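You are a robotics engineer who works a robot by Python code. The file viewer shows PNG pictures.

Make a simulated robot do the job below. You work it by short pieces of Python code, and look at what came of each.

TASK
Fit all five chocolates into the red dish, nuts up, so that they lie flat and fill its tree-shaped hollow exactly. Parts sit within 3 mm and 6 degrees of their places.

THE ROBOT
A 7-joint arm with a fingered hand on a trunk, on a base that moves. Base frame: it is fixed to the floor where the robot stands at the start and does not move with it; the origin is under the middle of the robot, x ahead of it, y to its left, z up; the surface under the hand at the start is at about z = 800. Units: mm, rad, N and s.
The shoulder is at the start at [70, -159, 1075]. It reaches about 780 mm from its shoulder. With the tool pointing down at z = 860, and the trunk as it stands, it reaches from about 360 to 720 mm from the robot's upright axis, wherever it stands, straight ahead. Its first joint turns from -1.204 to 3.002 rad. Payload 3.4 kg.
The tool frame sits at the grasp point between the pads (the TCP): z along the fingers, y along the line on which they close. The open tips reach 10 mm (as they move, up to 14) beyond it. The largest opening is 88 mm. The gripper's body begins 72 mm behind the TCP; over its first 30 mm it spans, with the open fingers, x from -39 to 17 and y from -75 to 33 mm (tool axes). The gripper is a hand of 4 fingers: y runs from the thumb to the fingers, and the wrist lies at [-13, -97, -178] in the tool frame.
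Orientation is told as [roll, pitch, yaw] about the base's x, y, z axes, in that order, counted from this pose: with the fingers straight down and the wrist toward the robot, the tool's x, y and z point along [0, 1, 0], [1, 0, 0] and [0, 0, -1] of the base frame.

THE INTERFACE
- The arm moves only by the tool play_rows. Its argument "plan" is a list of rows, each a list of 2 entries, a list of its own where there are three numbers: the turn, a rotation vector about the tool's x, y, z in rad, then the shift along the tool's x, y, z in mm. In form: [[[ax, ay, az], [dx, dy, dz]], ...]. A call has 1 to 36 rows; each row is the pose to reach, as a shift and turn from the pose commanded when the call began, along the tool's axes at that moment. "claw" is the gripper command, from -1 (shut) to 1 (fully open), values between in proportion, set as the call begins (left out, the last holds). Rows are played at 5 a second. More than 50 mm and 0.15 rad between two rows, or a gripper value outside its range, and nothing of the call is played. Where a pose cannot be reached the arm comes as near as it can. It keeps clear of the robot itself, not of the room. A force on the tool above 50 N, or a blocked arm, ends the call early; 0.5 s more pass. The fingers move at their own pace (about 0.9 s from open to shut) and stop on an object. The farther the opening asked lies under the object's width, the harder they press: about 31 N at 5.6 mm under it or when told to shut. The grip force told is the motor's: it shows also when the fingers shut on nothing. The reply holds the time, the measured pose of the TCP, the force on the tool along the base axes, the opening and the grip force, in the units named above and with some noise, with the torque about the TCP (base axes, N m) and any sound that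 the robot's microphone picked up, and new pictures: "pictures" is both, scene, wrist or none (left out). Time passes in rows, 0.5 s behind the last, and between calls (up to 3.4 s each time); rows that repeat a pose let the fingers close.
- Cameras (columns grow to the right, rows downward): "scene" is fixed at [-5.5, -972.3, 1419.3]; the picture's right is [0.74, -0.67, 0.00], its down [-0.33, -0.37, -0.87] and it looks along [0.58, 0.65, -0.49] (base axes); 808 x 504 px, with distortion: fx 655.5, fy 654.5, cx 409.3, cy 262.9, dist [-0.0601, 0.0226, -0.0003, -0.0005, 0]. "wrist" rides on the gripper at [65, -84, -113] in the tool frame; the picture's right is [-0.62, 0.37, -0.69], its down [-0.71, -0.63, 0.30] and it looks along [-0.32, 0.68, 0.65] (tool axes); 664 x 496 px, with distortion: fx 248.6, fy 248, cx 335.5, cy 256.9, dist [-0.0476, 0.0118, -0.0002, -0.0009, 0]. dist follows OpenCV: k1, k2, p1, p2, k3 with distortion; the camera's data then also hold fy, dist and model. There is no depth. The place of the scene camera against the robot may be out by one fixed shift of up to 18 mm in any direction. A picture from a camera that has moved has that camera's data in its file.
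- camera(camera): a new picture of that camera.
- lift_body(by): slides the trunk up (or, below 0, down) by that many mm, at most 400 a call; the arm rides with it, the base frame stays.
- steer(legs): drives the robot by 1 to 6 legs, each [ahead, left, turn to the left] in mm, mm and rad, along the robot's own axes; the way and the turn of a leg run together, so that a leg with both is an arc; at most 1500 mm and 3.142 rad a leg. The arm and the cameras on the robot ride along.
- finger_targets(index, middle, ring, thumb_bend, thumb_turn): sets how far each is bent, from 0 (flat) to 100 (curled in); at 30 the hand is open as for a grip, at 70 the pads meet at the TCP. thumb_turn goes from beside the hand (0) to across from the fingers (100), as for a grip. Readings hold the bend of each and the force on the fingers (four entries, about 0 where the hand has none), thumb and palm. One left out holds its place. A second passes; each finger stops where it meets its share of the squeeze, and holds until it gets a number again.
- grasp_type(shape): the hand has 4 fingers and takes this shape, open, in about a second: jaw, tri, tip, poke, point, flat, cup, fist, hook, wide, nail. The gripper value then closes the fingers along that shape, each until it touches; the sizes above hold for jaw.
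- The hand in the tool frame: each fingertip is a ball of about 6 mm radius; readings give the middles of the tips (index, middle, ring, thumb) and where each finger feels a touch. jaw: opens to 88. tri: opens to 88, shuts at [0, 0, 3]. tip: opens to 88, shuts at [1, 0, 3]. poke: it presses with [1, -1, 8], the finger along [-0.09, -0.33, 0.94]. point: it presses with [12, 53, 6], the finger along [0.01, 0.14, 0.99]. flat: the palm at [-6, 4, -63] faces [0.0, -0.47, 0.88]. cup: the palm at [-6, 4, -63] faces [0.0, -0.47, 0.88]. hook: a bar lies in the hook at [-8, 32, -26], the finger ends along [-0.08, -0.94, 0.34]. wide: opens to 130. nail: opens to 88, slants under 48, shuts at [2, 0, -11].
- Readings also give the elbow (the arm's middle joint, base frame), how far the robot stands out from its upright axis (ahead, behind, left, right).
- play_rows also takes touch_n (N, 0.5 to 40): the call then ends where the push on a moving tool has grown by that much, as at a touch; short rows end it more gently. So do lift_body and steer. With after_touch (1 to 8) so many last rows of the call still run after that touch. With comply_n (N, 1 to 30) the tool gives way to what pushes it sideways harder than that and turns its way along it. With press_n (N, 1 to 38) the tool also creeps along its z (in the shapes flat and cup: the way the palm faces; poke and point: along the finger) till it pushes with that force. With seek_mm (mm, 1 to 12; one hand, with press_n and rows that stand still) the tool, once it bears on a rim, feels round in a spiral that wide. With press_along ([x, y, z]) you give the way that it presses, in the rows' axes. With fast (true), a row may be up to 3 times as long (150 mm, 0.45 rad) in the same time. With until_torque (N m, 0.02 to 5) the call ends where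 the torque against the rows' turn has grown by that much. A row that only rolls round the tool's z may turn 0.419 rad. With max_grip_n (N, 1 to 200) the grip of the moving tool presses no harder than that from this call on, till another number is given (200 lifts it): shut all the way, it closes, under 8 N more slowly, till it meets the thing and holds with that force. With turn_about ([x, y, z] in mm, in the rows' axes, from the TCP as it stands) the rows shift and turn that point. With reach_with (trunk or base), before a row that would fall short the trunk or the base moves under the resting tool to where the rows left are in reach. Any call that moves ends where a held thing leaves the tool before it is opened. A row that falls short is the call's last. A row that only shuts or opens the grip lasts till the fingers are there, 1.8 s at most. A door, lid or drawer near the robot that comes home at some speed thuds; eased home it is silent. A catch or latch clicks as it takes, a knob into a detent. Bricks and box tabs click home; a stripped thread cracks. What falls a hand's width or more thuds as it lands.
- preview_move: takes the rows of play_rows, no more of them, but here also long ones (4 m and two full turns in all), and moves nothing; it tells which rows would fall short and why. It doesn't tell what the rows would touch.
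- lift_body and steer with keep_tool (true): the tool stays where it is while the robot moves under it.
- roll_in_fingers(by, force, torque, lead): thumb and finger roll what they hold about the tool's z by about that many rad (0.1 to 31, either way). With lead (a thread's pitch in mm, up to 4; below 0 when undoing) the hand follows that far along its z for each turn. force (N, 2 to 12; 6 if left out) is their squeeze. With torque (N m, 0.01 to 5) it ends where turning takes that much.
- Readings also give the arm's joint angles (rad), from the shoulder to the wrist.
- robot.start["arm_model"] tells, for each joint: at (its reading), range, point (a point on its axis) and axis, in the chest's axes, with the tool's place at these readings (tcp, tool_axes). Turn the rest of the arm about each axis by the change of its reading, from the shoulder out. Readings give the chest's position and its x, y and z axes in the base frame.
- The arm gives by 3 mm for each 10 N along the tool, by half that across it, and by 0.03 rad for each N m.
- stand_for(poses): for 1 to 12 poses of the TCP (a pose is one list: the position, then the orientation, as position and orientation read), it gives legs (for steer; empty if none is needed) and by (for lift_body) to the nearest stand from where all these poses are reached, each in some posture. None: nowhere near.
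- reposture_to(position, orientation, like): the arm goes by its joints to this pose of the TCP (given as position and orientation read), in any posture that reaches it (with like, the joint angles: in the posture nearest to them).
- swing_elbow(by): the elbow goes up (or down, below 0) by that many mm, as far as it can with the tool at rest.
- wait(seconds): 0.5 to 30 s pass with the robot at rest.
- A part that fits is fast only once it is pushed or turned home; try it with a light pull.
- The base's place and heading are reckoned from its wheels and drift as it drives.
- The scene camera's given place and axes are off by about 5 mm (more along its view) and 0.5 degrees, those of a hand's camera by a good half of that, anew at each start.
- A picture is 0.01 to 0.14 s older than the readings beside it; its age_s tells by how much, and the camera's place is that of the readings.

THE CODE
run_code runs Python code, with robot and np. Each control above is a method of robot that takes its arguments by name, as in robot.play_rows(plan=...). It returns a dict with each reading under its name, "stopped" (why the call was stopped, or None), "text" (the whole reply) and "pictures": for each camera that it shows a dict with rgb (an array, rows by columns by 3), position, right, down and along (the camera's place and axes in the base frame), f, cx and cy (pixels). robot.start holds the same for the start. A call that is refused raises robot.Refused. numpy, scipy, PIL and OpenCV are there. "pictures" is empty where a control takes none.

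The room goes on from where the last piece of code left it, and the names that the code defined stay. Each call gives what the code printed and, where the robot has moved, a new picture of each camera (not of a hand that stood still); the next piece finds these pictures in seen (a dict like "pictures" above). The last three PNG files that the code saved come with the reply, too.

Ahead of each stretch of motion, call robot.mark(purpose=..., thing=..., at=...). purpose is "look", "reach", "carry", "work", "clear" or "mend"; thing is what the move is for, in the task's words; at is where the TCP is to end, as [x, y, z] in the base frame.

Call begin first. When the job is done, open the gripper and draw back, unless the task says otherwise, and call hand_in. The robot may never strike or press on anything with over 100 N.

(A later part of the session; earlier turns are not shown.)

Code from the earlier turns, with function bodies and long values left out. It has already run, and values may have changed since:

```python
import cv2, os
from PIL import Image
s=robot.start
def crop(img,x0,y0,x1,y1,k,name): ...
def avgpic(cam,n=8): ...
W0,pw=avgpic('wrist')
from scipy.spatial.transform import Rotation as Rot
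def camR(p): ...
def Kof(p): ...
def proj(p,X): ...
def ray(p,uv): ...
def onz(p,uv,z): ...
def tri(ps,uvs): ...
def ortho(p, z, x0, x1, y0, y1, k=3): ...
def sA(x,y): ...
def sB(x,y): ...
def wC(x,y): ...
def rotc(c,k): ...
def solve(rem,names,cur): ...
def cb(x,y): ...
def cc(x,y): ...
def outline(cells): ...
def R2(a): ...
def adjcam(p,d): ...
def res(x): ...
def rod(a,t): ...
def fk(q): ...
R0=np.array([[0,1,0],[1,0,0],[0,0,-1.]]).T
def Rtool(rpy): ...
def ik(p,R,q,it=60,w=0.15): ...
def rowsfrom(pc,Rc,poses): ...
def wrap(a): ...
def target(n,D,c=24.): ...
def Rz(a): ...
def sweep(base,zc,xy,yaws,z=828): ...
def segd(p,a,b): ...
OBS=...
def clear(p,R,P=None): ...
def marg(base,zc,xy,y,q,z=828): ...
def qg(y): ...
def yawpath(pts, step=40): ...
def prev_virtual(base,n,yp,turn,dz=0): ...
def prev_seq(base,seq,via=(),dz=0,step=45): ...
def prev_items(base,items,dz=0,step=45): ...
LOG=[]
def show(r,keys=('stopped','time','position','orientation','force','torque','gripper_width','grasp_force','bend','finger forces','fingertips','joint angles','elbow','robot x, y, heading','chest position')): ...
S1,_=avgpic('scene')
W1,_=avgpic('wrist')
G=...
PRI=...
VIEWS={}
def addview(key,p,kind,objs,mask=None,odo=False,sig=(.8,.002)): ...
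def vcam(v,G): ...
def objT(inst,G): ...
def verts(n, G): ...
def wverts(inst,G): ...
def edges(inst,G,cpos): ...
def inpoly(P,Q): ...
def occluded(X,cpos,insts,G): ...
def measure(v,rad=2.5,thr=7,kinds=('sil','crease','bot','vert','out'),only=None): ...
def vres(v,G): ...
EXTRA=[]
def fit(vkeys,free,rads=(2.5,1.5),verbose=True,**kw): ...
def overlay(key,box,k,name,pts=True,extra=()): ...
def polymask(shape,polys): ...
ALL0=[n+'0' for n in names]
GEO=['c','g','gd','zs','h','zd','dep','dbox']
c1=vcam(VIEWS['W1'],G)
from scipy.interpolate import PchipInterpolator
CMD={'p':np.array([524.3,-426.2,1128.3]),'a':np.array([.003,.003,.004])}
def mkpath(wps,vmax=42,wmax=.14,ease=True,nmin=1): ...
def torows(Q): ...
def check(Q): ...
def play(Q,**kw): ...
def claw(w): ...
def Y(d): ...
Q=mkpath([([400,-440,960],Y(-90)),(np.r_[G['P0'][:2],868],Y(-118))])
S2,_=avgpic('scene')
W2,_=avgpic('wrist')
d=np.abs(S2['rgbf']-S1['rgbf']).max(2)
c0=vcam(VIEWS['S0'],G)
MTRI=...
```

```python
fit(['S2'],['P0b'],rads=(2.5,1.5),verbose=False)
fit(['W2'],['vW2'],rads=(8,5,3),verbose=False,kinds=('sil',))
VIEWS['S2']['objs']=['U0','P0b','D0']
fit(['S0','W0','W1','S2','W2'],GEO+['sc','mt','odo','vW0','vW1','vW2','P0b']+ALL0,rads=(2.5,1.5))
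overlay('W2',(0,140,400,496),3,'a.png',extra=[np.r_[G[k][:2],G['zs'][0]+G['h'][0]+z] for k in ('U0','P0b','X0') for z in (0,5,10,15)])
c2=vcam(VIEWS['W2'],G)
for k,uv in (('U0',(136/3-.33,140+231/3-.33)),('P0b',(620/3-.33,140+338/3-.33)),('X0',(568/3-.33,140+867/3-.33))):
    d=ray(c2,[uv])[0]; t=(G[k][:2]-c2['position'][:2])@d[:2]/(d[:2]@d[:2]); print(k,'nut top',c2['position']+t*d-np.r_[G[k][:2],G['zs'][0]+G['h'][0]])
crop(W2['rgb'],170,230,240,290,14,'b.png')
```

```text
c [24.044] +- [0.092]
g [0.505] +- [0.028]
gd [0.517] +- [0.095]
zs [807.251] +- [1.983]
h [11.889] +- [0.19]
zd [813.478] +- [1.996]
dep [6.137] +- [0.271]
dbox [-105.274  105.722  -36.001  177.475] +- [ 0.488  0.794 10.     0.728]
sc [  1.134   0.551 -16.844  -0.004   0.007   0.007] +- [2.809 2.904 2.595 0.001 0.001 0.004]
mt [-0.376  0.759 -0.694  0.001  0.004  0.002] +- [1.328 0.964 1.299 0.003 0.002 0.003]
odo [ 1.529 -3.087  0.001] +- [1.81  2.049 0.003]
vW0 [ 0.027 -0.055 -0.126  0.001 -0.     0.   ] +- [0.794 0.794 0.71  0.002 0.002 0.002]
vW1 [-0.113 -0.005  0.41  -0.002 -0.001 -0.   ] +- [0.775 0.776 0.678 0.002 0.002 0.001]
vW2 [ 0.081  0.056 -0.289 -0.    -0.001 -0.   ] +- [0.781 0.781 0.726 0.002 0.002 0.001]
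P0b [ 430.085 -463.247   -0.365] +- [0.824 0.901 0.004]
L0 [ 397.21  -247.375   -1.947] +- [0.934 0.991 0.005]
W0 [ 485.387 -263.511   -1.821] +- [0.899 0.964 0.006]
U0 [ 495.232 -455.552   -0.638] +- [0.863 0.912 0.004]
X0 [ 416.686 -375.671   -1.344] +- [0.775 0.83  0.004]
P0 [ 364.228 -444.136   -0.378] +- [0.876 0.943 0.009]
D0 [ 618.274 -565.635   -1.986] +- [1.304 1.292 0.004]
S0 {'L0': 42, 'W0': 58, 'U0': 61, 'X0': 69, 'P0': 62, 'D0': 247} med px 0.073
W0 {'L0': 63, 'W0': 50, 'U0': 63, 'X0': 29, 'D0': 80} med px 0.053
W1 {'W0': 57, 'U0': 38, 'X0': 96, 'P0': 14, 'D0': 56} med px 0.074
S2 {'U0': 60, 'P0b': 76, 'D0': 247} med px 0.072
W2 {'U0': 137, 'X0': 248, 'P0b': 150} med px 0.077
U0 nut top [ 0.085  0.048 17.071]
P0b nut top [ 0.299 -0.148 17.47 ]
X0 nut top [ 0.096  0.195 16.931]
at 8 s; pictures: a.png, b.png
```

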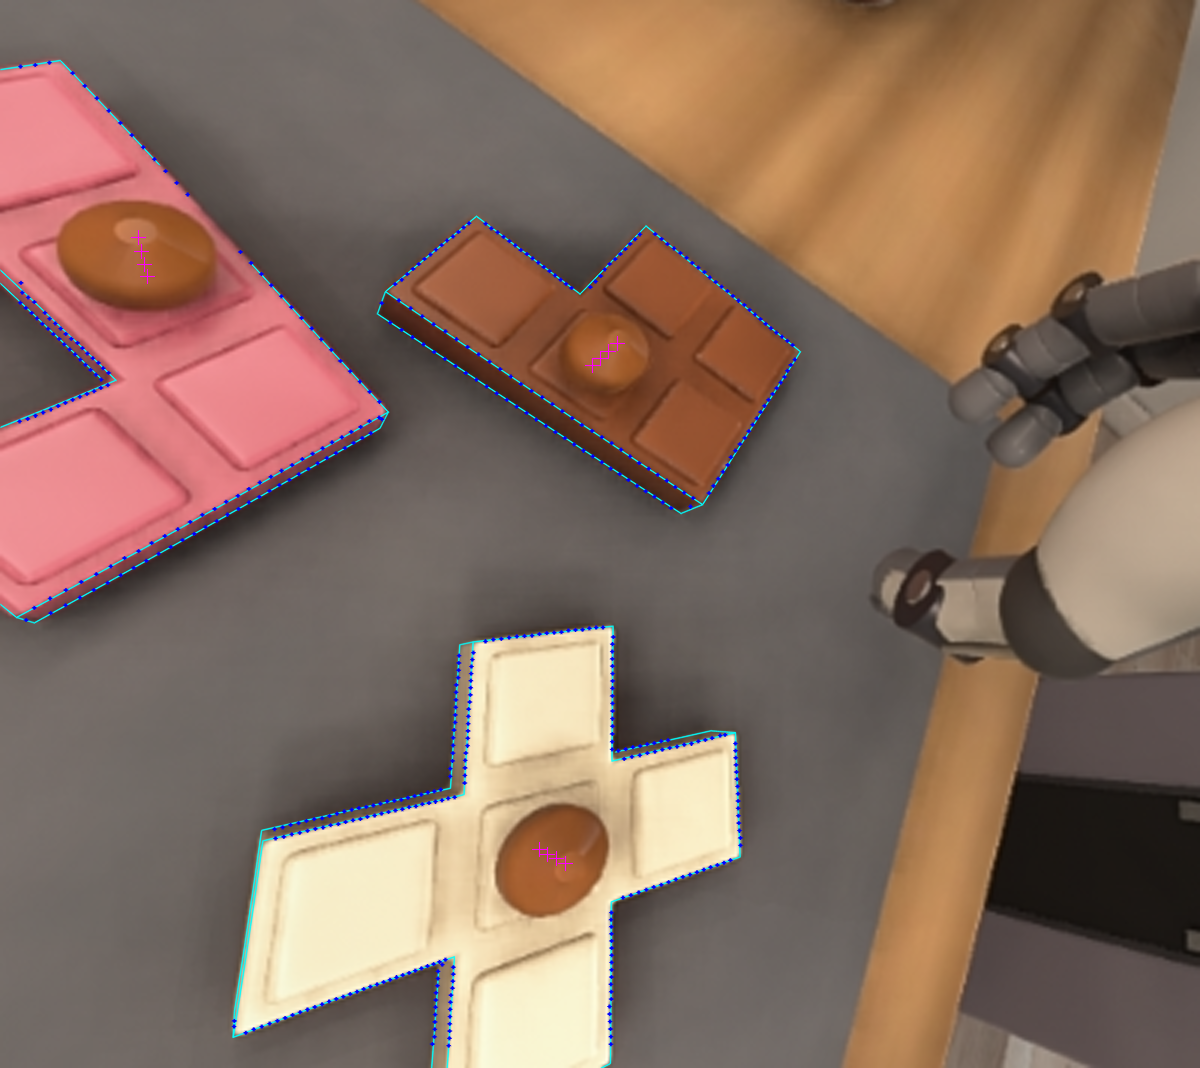

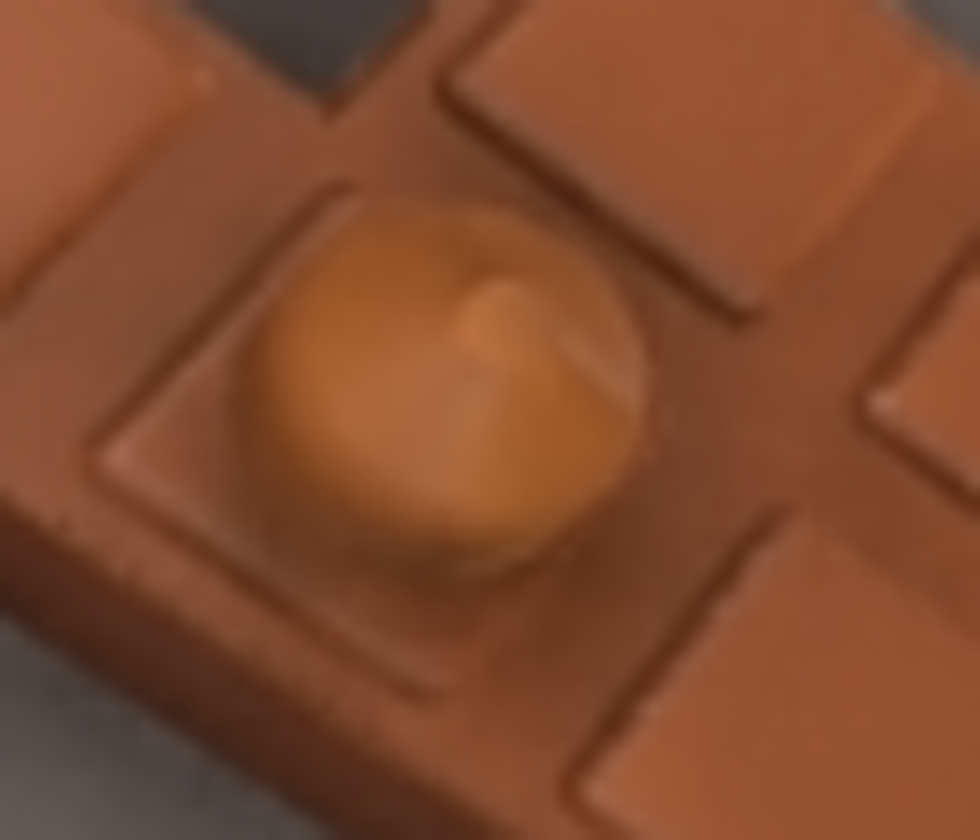

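```python
MPOS=np.array([65,-84,-113.])
# nominal mount from pictures and readings
def toolpose(r): return np.array(r['position'],float),Rtool(r['orientation'])
for p,r in ((W0,s),(W1,LOG[0]),(W2,LOG[1])):
    t,R=toolpose(r); print(R.T@(p['position']-t),(camR(p)@R).round(4).tolist())
def drawtips(key,r,box,k,name,extra=()):
    v=VIEWS[key]; cam=vcam(v,G); x0,y0,x1,y1=box; im=cv2.resize(v['p']['rgb'][y0:y1,x0:x1],None,fx=k,fy=k,interpolation=cv2.INTER_CUBIC)
    t,R=toolpose(r)
    if v['kind']=='wrist': d=G['v'+key]; t=t+d[:3]
    for f in r['fingertips']:
        X=t+R@np.array(f); d=X-cam['position']; d/=np.linalg.norm(d); a=np.cross(d,[0,0,1]); a/=np.linalg.norm(a); b=np.cross(d,a); th=np.linspace(0,2*np.pi,40)
        U=((proj(cam,X+6*(np.outer(np.cos(th),a)+np.outer(np.sin(th),b)))-[x0,y0])+.5)*k-.5
        cv2.polylines(im,[(U*16).astype(np.int32)],True,(0,255,255),1,cv2.LINE_AA,4)
    for X in extra: cv2.drawMarker(im,tuple((((proj(cam,X)-[x0,y0])+.5)*k-.5).astype(int).tolist()),(255,0,255),cv2.MARKER_CROSS,14,1)
    Image.fromarray(im).save(name)
drawtips('W2',LOG[1],(270,220,400,380),7,'a.png'); drawtips('S2',LOG[1],(310,340,390,410),12,'b.png')
addview('S1',S1,'scene',['D0']); drawtips('S1',LOG[0],(390,90,500,180),10,'c.png')
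```

```text
[  66.73   -83.7   -115.167] [[-0.6197, 0.3675, -0.6935], [-0.7141, -0.6306, 0.304], [-0.3256, 0.6836, 0.6532]]
[  65.979  -84.581 -113.849] [[-0.6208, 0.3655, -0.6936], [-0.7131, -0.6309, 0.3058], [-0.3258, 0.6844, 0.6523]]
[  66.546  -85.152 -112.867] [[-0.6205, 0.3673, -0.6928], [-0.714, -0.63, 0.3056], [-0.3242, 0.6843, 0.6531]]
at 8 s; pictures: a.png, b.png, c.png
```

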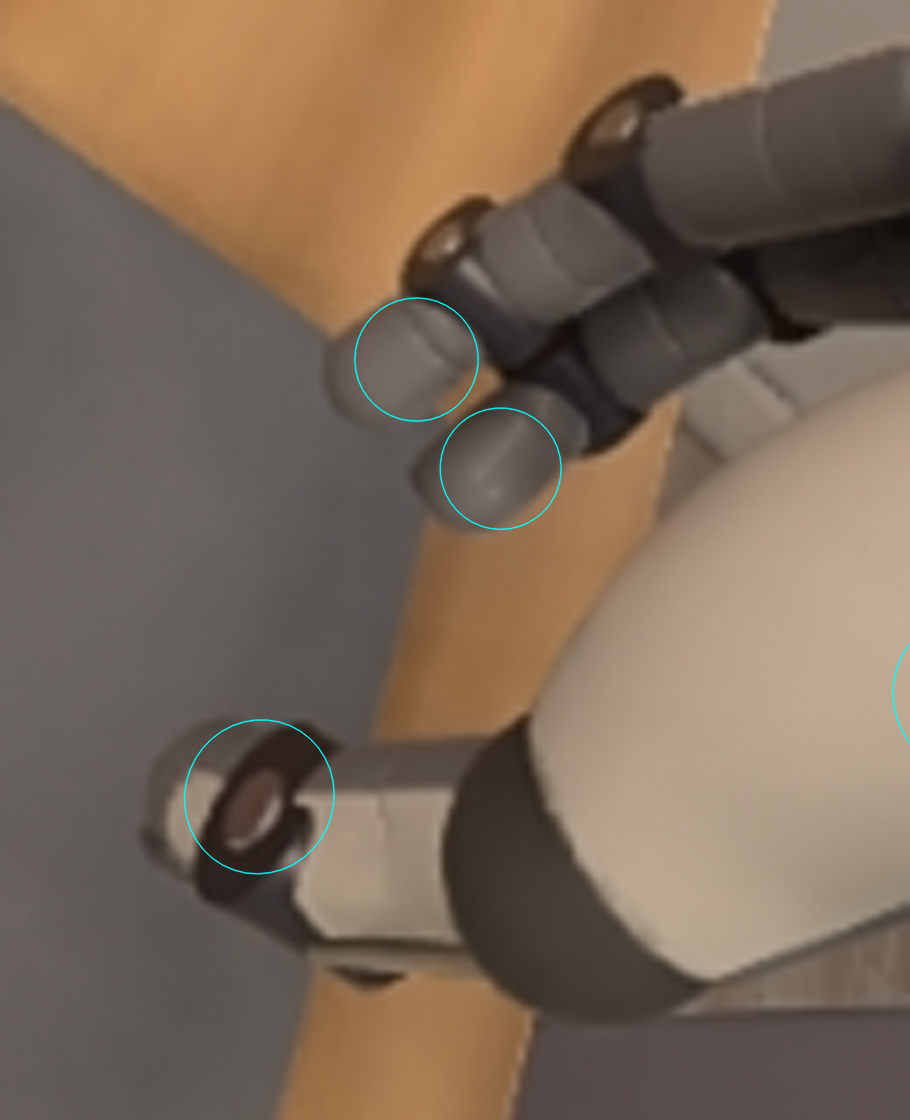

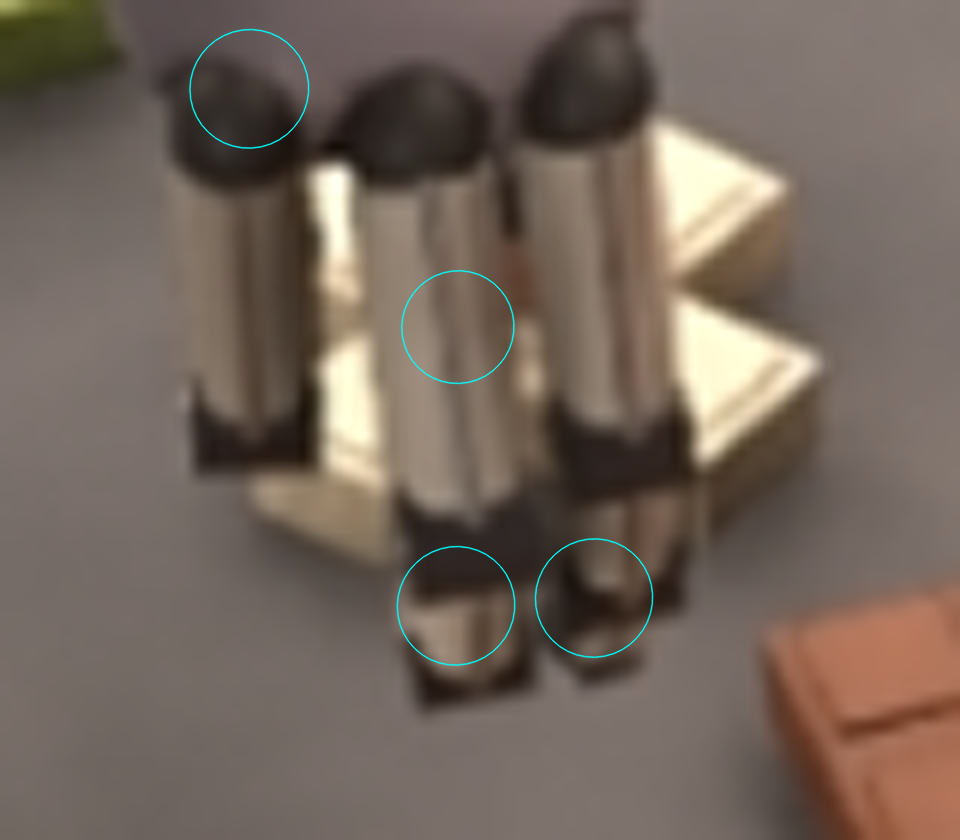

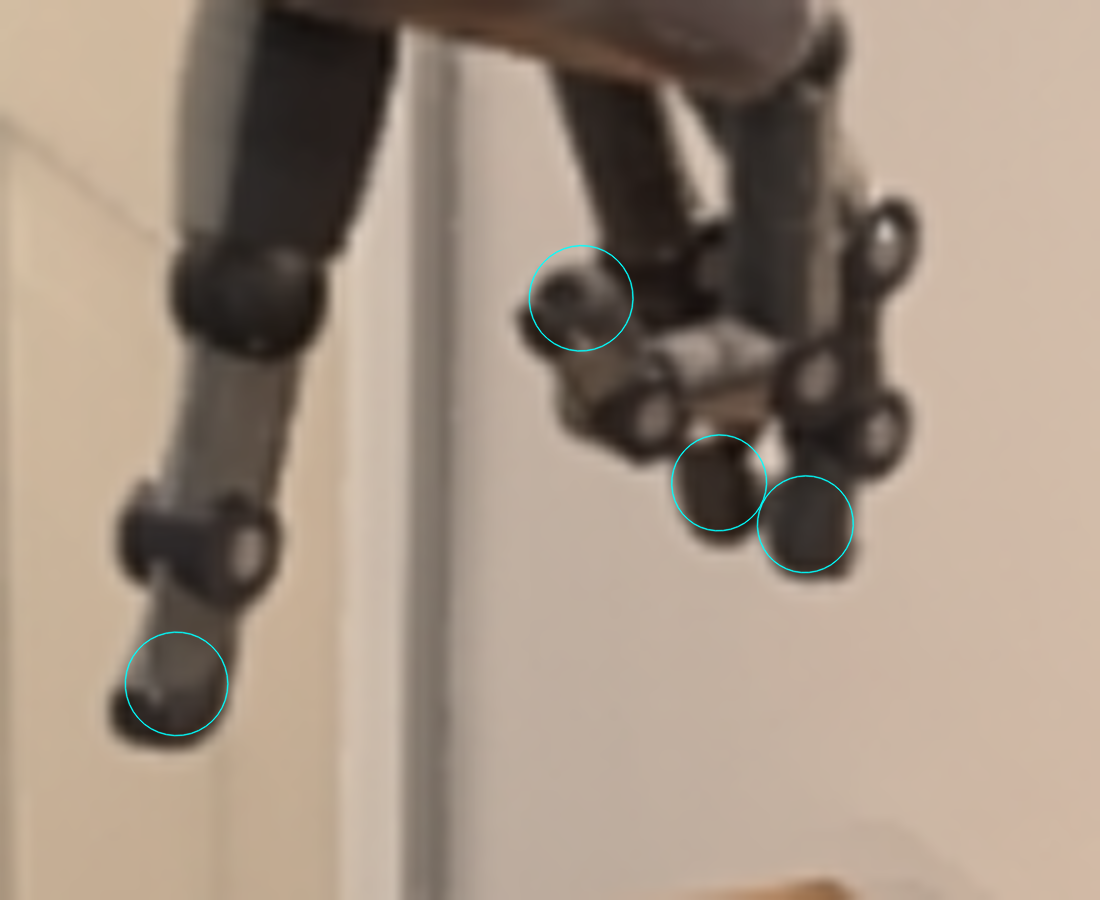

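```python
pk=G['P0b'][:2].copy()
robot.mark(purpose='reach',thing='milk-brown P-shaped chocolate',at=[*pk.round(1).tolist(),831])
Q=mkpath([(np.r_[pk+[-8,2],862],Y(-118)),(np.r_[pk,850],Y(-118))],vmax=22)
assert check(Q); r=play(Q)
S3,_=avgpic('scene',4); W3,_=avgpic('wrist',4)
addview('W3',W3,'wrist',['U0','X0','P0b'],MTRI); fit(['W3'],['vW3'],rads=(4,2.5,1.5))
t,R=toolpose(r); print(R.T@(W3['position']-t))
drawtips('W3',r,(200,230,400,430),5,'a.png'); overlay('W3',(0,100,400,496),3,'b.png')
```

```text
rows 6 clearance {'gun': 158, 'jar': 122, 'cloth': 301, 'wall': 334}
every row is in reach
stopped : None
time : 9.9
position : [428.5, -464.3, 850.0]
orientation : [0.001, 0.001, -2.062]
force : [-0.5, 0.0, 0.2]
torque : [0.01, -0.02, 0.01]
gripper_width : 31.2
grasp_force : 0.0
bend : [55.0, 56.0, 95.0, 56.0, 100.0]
finger forces : [0.0, 0.0, 0.0, 0.0, 0.0, 0.0]
fingertips : [[7.2, 22.3, 3.2], [-6.8, 20.5, 2.9], [-21.3, -5.6, -46.7], [0.3, -23.6, 2.5]]
joint angles : [2.229, 0.304, 0.571, 1.834, 2.103, 1.438, -0.101]
elbow : [314.2, -537.2, 1222.6]
robot x, y, heading : [10.6, -307.6, 0.006]
chest position : [14.5, -310.0, 1073.5]
cmd [ 430.085 -463.247  850.   ] [ 0.     0.    -2.059]
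vW3 [ 1.602 -0.097  0.821  0.001 -0.001 -0.001] +- [0.176 0.201 0.132 0.001 0.001 0.001]
W3 {'U0': 230, 'X0': 164, 'P0b': 103} med px 0.083
[  65.378  -84.812 -112.75 ]
at 10 s; pictures: scene, wrist, a.png, b.png
```

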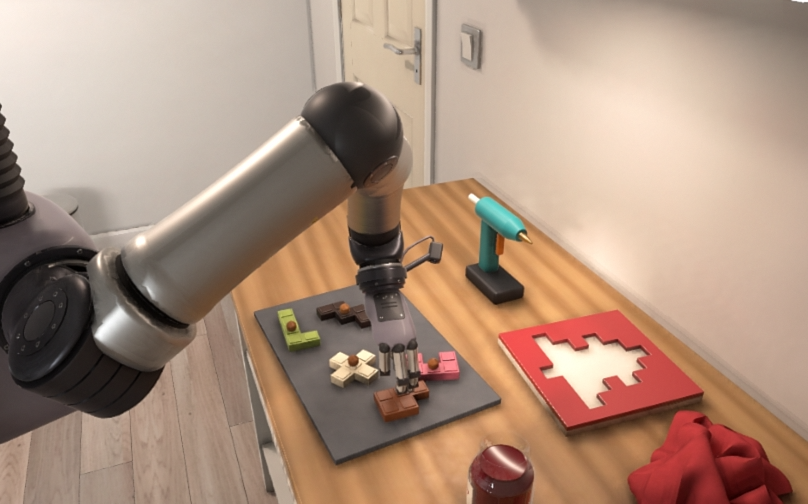

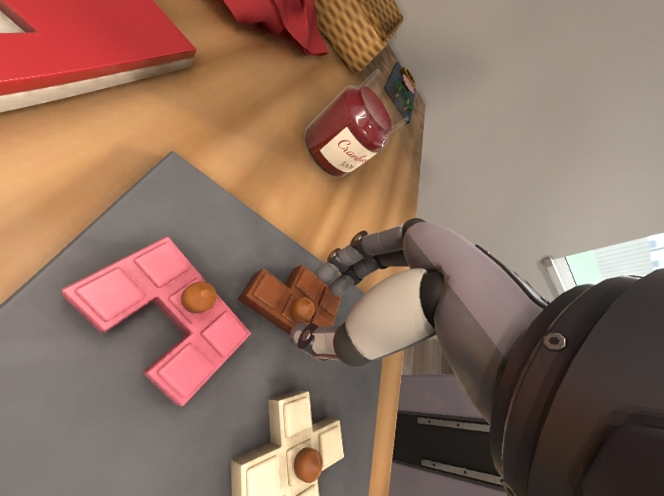

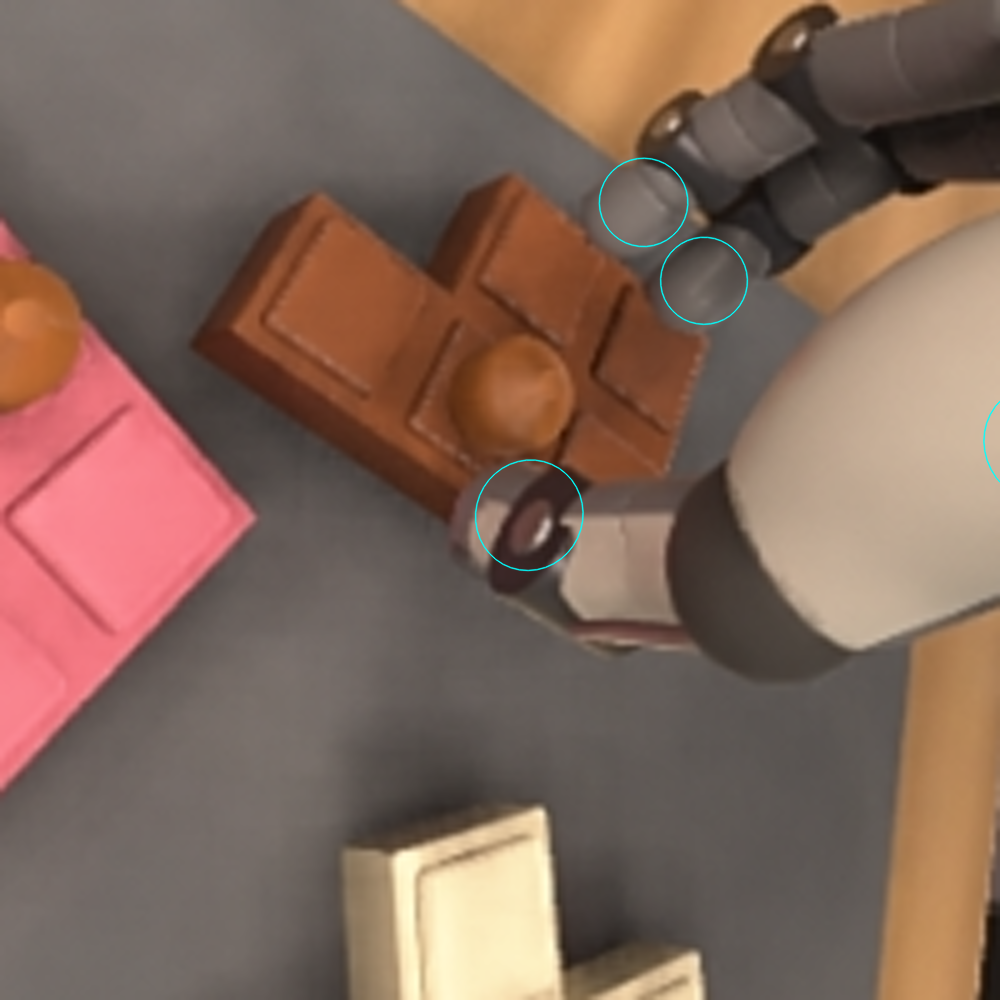

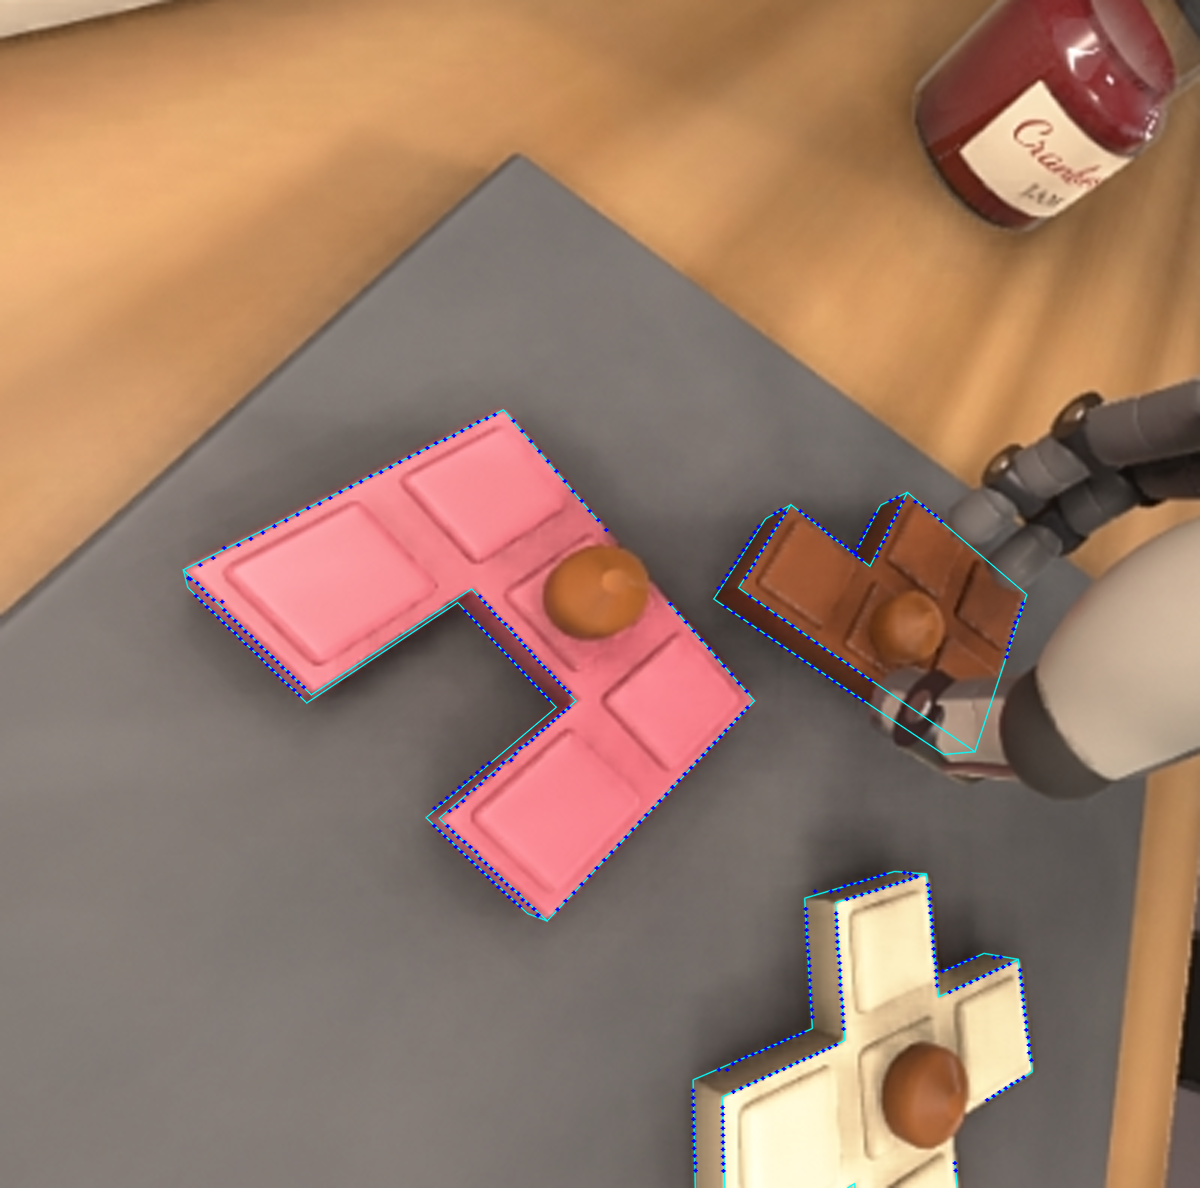

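```python
MOUNT=np.array([65.4,-84.4,-113.3]); U_,_,V_=np.linalg.svd(np.array([[-0.6203,0.3668,-0.6933],[-0.7137,-0.6305,0.3051],[-0.3252,0.6841,0.6529]])); MROT=U_@V_
def vtool(key):
    v=VIEWS[key]; q=adjcam(v['p'],G['v'+key]); R=camR(q).T@MROT; return q['position']-R@MOUNT,R
def rpy(R): return Rot.from_matrix(R@R0.T).as_euler('xyz')
fit(['S0','W0','W1','S2','W2','W3'],GEO+['sc','mt','odo','vW0','vW1','vW2','vW3','P0b']+ALL0,rads=(1.5,),verbose=False)
for k in ('W1','W2','W3'): t,R=vtool(k); print(k,t,rpy(R))
print({k:G[k] for k in GEO+['mt','P0b','D0']})
t,R=vtool('W3'); ztop=G['zs'][0]+G['h'][0]
goal=np.r_[G['P0b'][:2],ztop+12]; d=goal-t; print(d)
Q=mkpath([(CMD['p']+d,CMD['a'])],vmax=5,ease=False)
r=play(Q,touch_n=3)
W4,_=avgpic('wrist',4); S4,_=avgpic('scene',4)
addview('W4',W4,'wrist',['U0','X0','P0b'],MTRI); fit(['W4'],['vW4'],rads=(4,2.5,1.5)); print(vtool('W4')[0])
drawtips('W4',r,(260,220,400,380),7,'a.png'); crop(S4['rgb'],360,350,450,430,10,'b.png')
```

```text
W1 [ 524.42  -426.072 1128.747] [0.002 0.001 0.003]
W2 [ 364.366 -443.034  867.67 ] [ 0.003 -0.001 -2.06 ]
W3 [ 429.761 -464.138  849.772] [ 0.003  0.002 -2.06 ]
{'c': array([24.047]), 'g': array([0.501]), 'gd': array([0.509]), 'zs': array([806.939]), 'h': array([11.942]), 'zd': array([813.166]), 'dep': array([6.132]), 'dbox': array([-105.297,  105.802,  -36.003,  177.444]), 'mt': array([-0.483,  0.737, -0.966, -0.   ,  0.004,  0.002]), 'P0b': array([ 429.578, -463.043,   -0.365]), 'D0': array([ 617.741, -565.409,   -1.986])}
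[ -0.183   1.095 -18.891]
STOPPED time: 11.6
position: [428.6, -462.3, 835.2]
orientation: [0.003, -0.001, -2.062]
force: [0.0, 0.8, -0.2]
torque: [0.0, 0.04, 0.04]
gripper_width: 32.1
grasp_force: 0.1
shape: tri
bend: [55.0, 55.0, 95.0, 56.0, 100.0]
finger forces: [0.5, 0.0, 0.1, 0.0, 0.0, 0.1]
fingertips: [[7.2, 22.3, 3.2], [-6.9, 22.2, 3.1], [-21.3, -5.6, -46.7], [0.4, -23.5, 2.0]]
touch: [[10.7, 23.3, 9.3], -, -, -]
joint angles: [2.189, 0.288, 0.564, 1.819, 2.089, 1.412, -0.086]
elbow: [320.8, -533.9, 1211.1]
joints allow a turn about the tool's z of: [3.84, -6.109]
trunk travel left (down, up): [-697.0, 143.0]
robot x, y, heading: [10.6, -307.7, 0.006]
stands out: [542.0, 225.0, 242.0, 292.0]
chest position: [14.4, -310.0, 1073.4]
chest axes: [[1.0, 0.0026, -0.0007], [-0.0026, 1.0, 0.0009], [0.0007, -0.0009, 1.0]]
stopped in row 4: the force on the tool changed by as much as was asked; the commanded pose now lies on the row's line, as far along as the tool got
stopped : stopped in row 4: the force on the tool changed by as much as was asked; the commanded pose now lies on the row's line, as far along as the tool got
time : 11.6
position : [428.6, -462.3, 835.2]
orientation : [0.003, -0.001, -2.062]
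force : [0.0, 0.8, -0.2]
torque : [0.0, 0.04, 0.04]
gripper_width : 32.1
grasp_force : 0.1
bend : [55.0, 55.0, 95.0, 56.0, 100.0]
finger forces : [0.5, 0.0, 0.1, 0.0, 0.0, 0.1]
fingertips : [[7.2, 22.3, 3.2], [-6.9, 22.2, 3.1], [-21.3, -5.6, -46.7], [0.4, -23.5, 2.0]]
joint angles : [2.189, 0.288, 0.564, 1.819, 2.089, 1.412, -0.086]
elbow : [320.8, -533.9, 1211.1]
robot x, y, heading : [10.6, -307.7, 0.006]
chest position : [14.4, -310.0, 1073.4]
cmd [ 428.6 -462.3  835.2] [ 0.003 -0.001 -2.062]
vW4 [ 1.507 -0.543 -0.789  0.    -0.002  0.001] +- [0.152 0.182 0.123 0.001 0.001 0.   ]
W4 {'U0': 248, 'X0': 163, 'P0b': 88} med px 0.09
[ 430.575 -462.692  834.226]
at 12 s; pictures: scene, wrist, a.png, b.png
```

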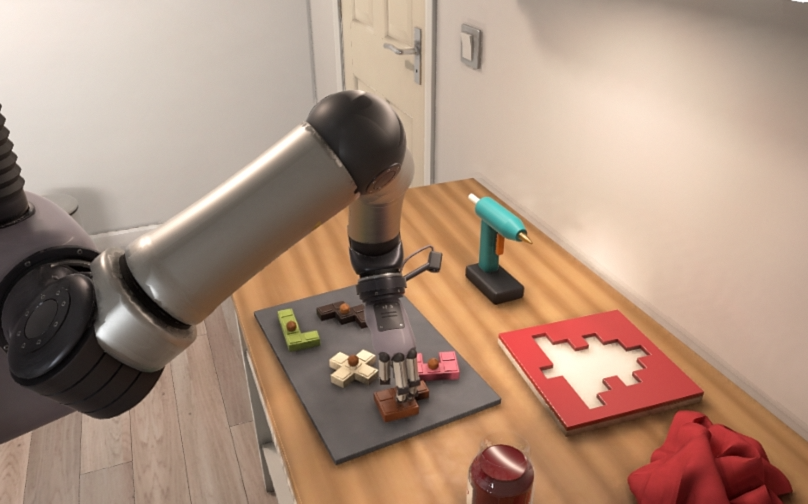

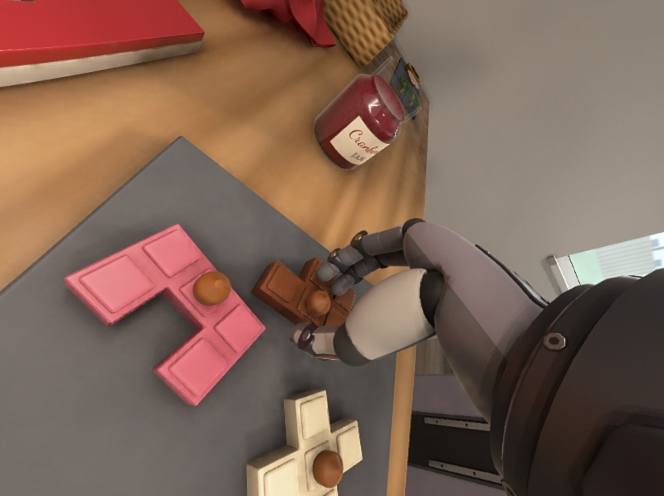

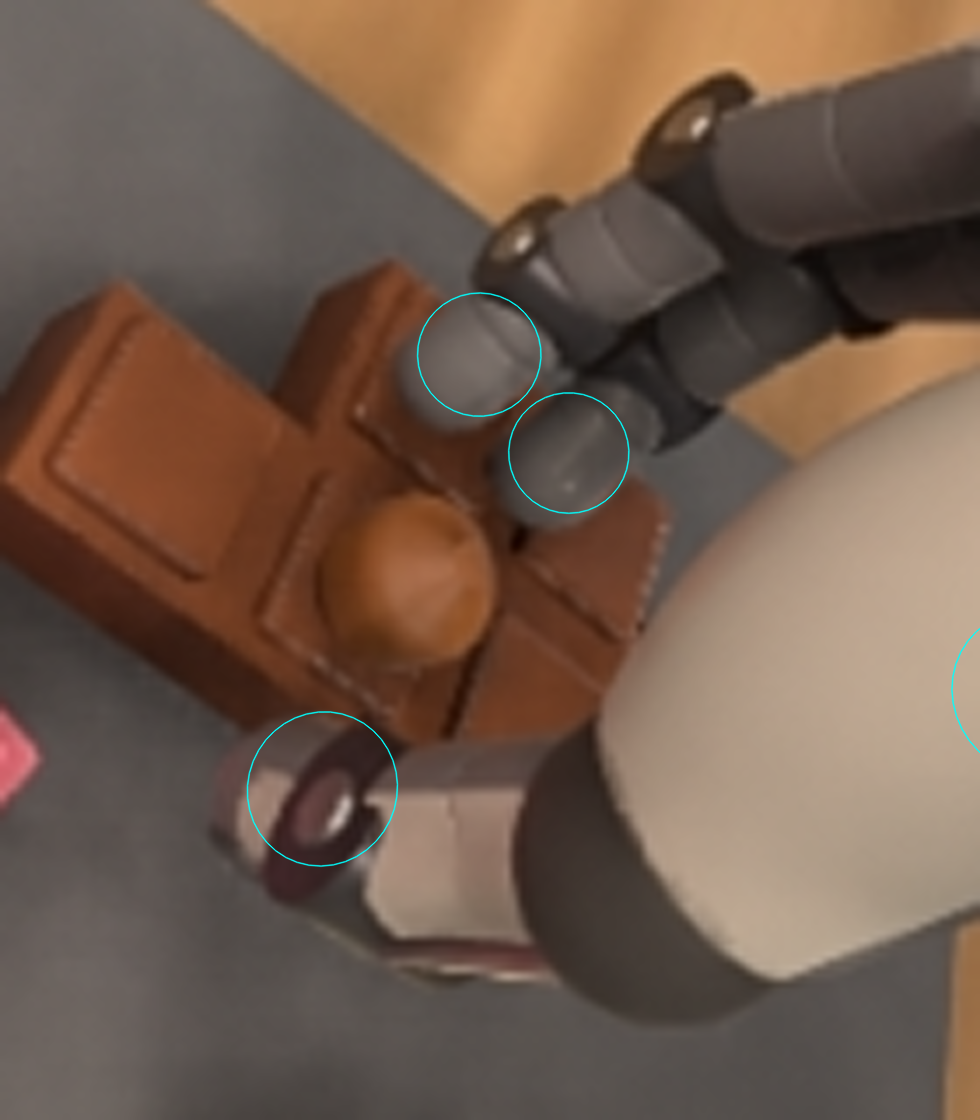

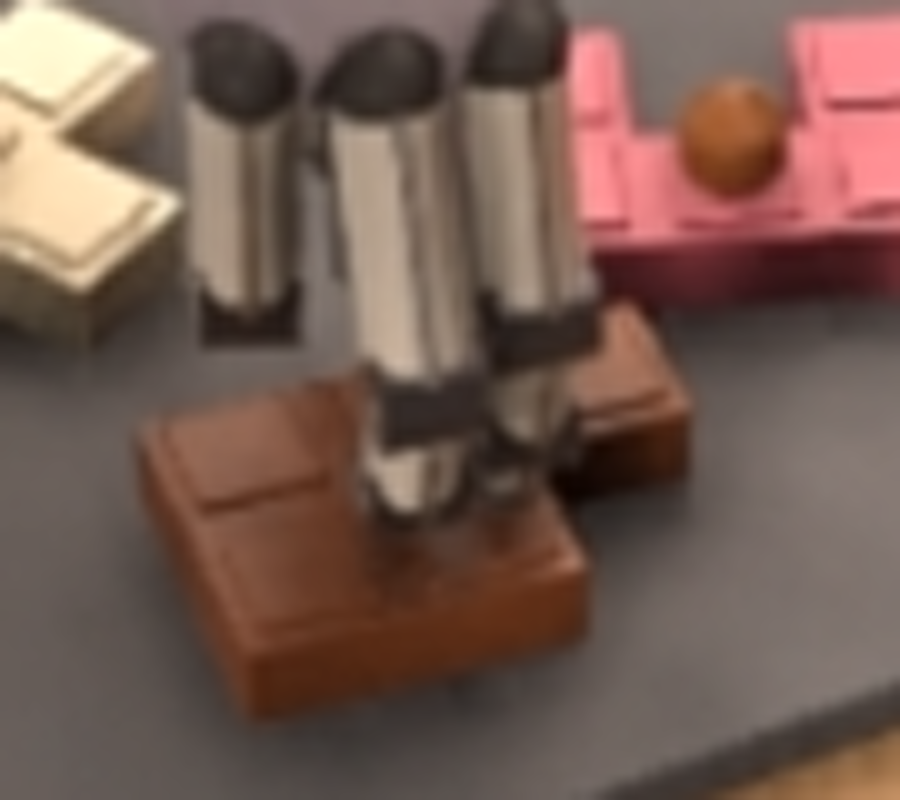

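```python
CMD['p']=np.array([429.9,-462.3,834.5]); CMD['a']=Y(-118)
PRI['mt']=([0]*6,[2.5,2.5,4,.005,.005,.005]); PRI['zs']=([808.],[8]); PRI['zd']=([814.],[8])
ft=np.array(LOG[-1]['fingertips'])
def ex_tips(H):
    v=VIEWS['W4']; q=adjcam(v['p'],H['vW4']); R=camR(q).T@MROT; t=q['position']-R@MOUNT; cam=vcam(v,H)
    uv=proj(cam,t+ft[:2]@R.T); ob=np.array([[462,368],[553,465.]])/7+[260-.43,220-.43]
    return np.r_[((uv-ob)/1.).ravel(),(t[2]-9.3-(H['zs'][0]+H['h'][0]+.8))/.7]
EXTRA[:]=[ex_tips]
fit(['S0','W0','W1','S2','W2','W3','W4'],GEO+['sc','mt','odo','vW0','vW1','vW2','vW3','vW4','P0b']+ALL0,rads=(1.5,),verbose=False)
print({k:G[k] for k in GEO+['sc','mt','P0b','D0']},ex_tips(G)); t,R=vtool('W4'); print(t,'nut in tool',R.T@(np.r_[G['P0b'][:2],G['zs'][0]+G['h'][0]]-t))
p=CMD['p']+[0,0,1.5]
r=play(np.array([np.r_[p,CMD['a']]]*6),claw=-1,max_grip_n=10)
print(r.get('touch'))
```

```text
{'c': array([23.976]), 'g': array([0.501]), 'gd': array([0.525]), 'zs': array([811.618]), 'h': array([11.927]), 'zd': array([817.881]), 'dep': array([6.122]), 'dbox': array([-105.019,  105.484,  -35.995,  176.999]), 'sc': array([  3.188,   1.867, -13.906,  -0.004,   0.007,   0.009]), 'mt': array([ 1.402, -0.531, -4.216,  0.001,  0.003,  0.001]), 'P0b': array([ 430.179, -462.384,   -0.364]), 'D0': array([ 618.004, -564.212,   -1.985])} [-0.762 -0.038 -1.141 -0.129  1.502]
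[ 429.706 -462.271  834.697] nut in tool [ 0.425 -0.097 11.154]
stopped : None
time : 13.4
position : [429.5, -461.5, 837.0]
orientation : [0.002, 0.0, -2.063]
force : [0.2, -0.1, -0.7]
torque : [-0.02, 0.03, -0.02]
gripper_width : 7.7
grasp_force : 6.7
bend : [67.0, 68.0, 98.0, 65.0, 100.0]
finger forces : [3.8, 3.5, 0.0, 0.0, 6.4, 0.0]
fingertips : [[8.0, 8.5, 3.2], [-6.8, 9.2, 3.4], [-21.3, -5.5, -49.6], [0.1, -11.0, 2.3]]
joint angles : [2.192, 0.29, 0.567, 1.82, 2.091, 1.415, -0.086]
elbow : [317.3, -529.3, 1214.2]
robot x, y, heading : [10.6, -307.6, 0.006]
chest position : [14.4, -310.0, 1073.5]
cmd [ 429.9 -462.3  836. ] [ 0.     0.    -2.059]
[[5.5, 5.4, 3.7], [-4.4, 6.0, 5.8], None, [0.1, -6.9, 3.1]]
at 13 s; pictures: scene, wrist
```

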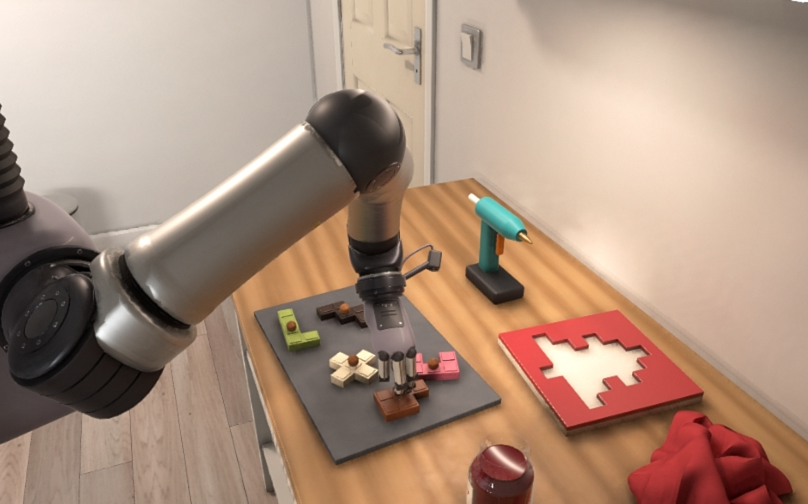

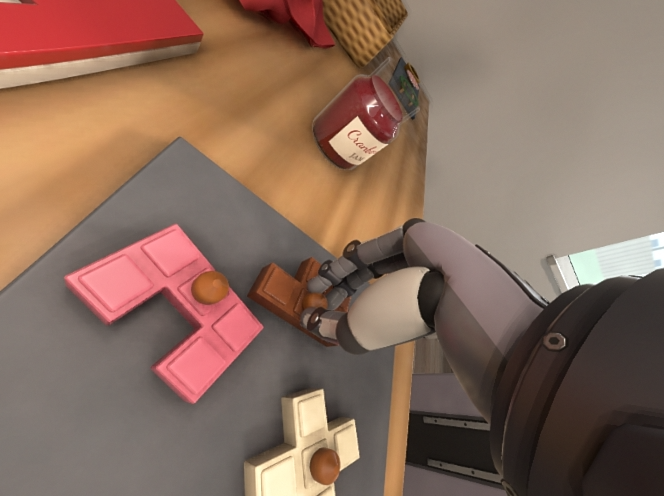

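```python
robot.mark(purpose='carry',thing='milk-brown P-shaped chocolate',at=[*target('P',G['D0'])[:2].round(1).tolist(),836])
Q=mkpath([(CMD['p']+[0,0,30],CMD['a'])],vmax=12); r=play(Q); print(r.get('touch'))
W5,_=avgpic('wrist',6); S5,_=avgpic('scene',6)
crop(W5['rgb'],220,220,400,380,6,'a.png'); crop(S5['rgb'],360,330,450,420,10,'b.png')
```

```text
stopped : None
time : 15.0
position : [429.9, -463.1, 867.8]
orientation : [0.001, 0.0, -2.061]
force : [0.0, 0.2, -0.7]
torque : [-0.01, -0.02, 0.0]
gripper_width : 7.7
grasp_force : 7.0
bend : [67.0, 68.0, 100.0, 65.0, 100.0]
finger forces : [3.8, 3.6, 0.1, 0.1, 6.5, 0.0]
fingertips : [[8.2, 8.3, 3.8], [-6.8, 9.2, 3.4], [-21.0, -4.1, -55.5], [0.1, -11.0, 2.3]]
joint angles : [2.267, 0.314, 0.586, 1.84, 2.122, 1.473, -0.112]
elbow : [308.6, -538.4, 1229.9]
robot x, y, heading : [10.6, -307.6, 0.006]
chest position : [14.5, -310.0, 1073.5]
cmd [ 429.9 -462.3  866. ] [ 0.     0.    -2.059]
[[6.1, 5.9, 4.5], [-3.5, 6.0, 6.2], None, [0.6, -7.5, 3.0]]
at 15 s; pictures: scene, wrist, a.png, b.png
```

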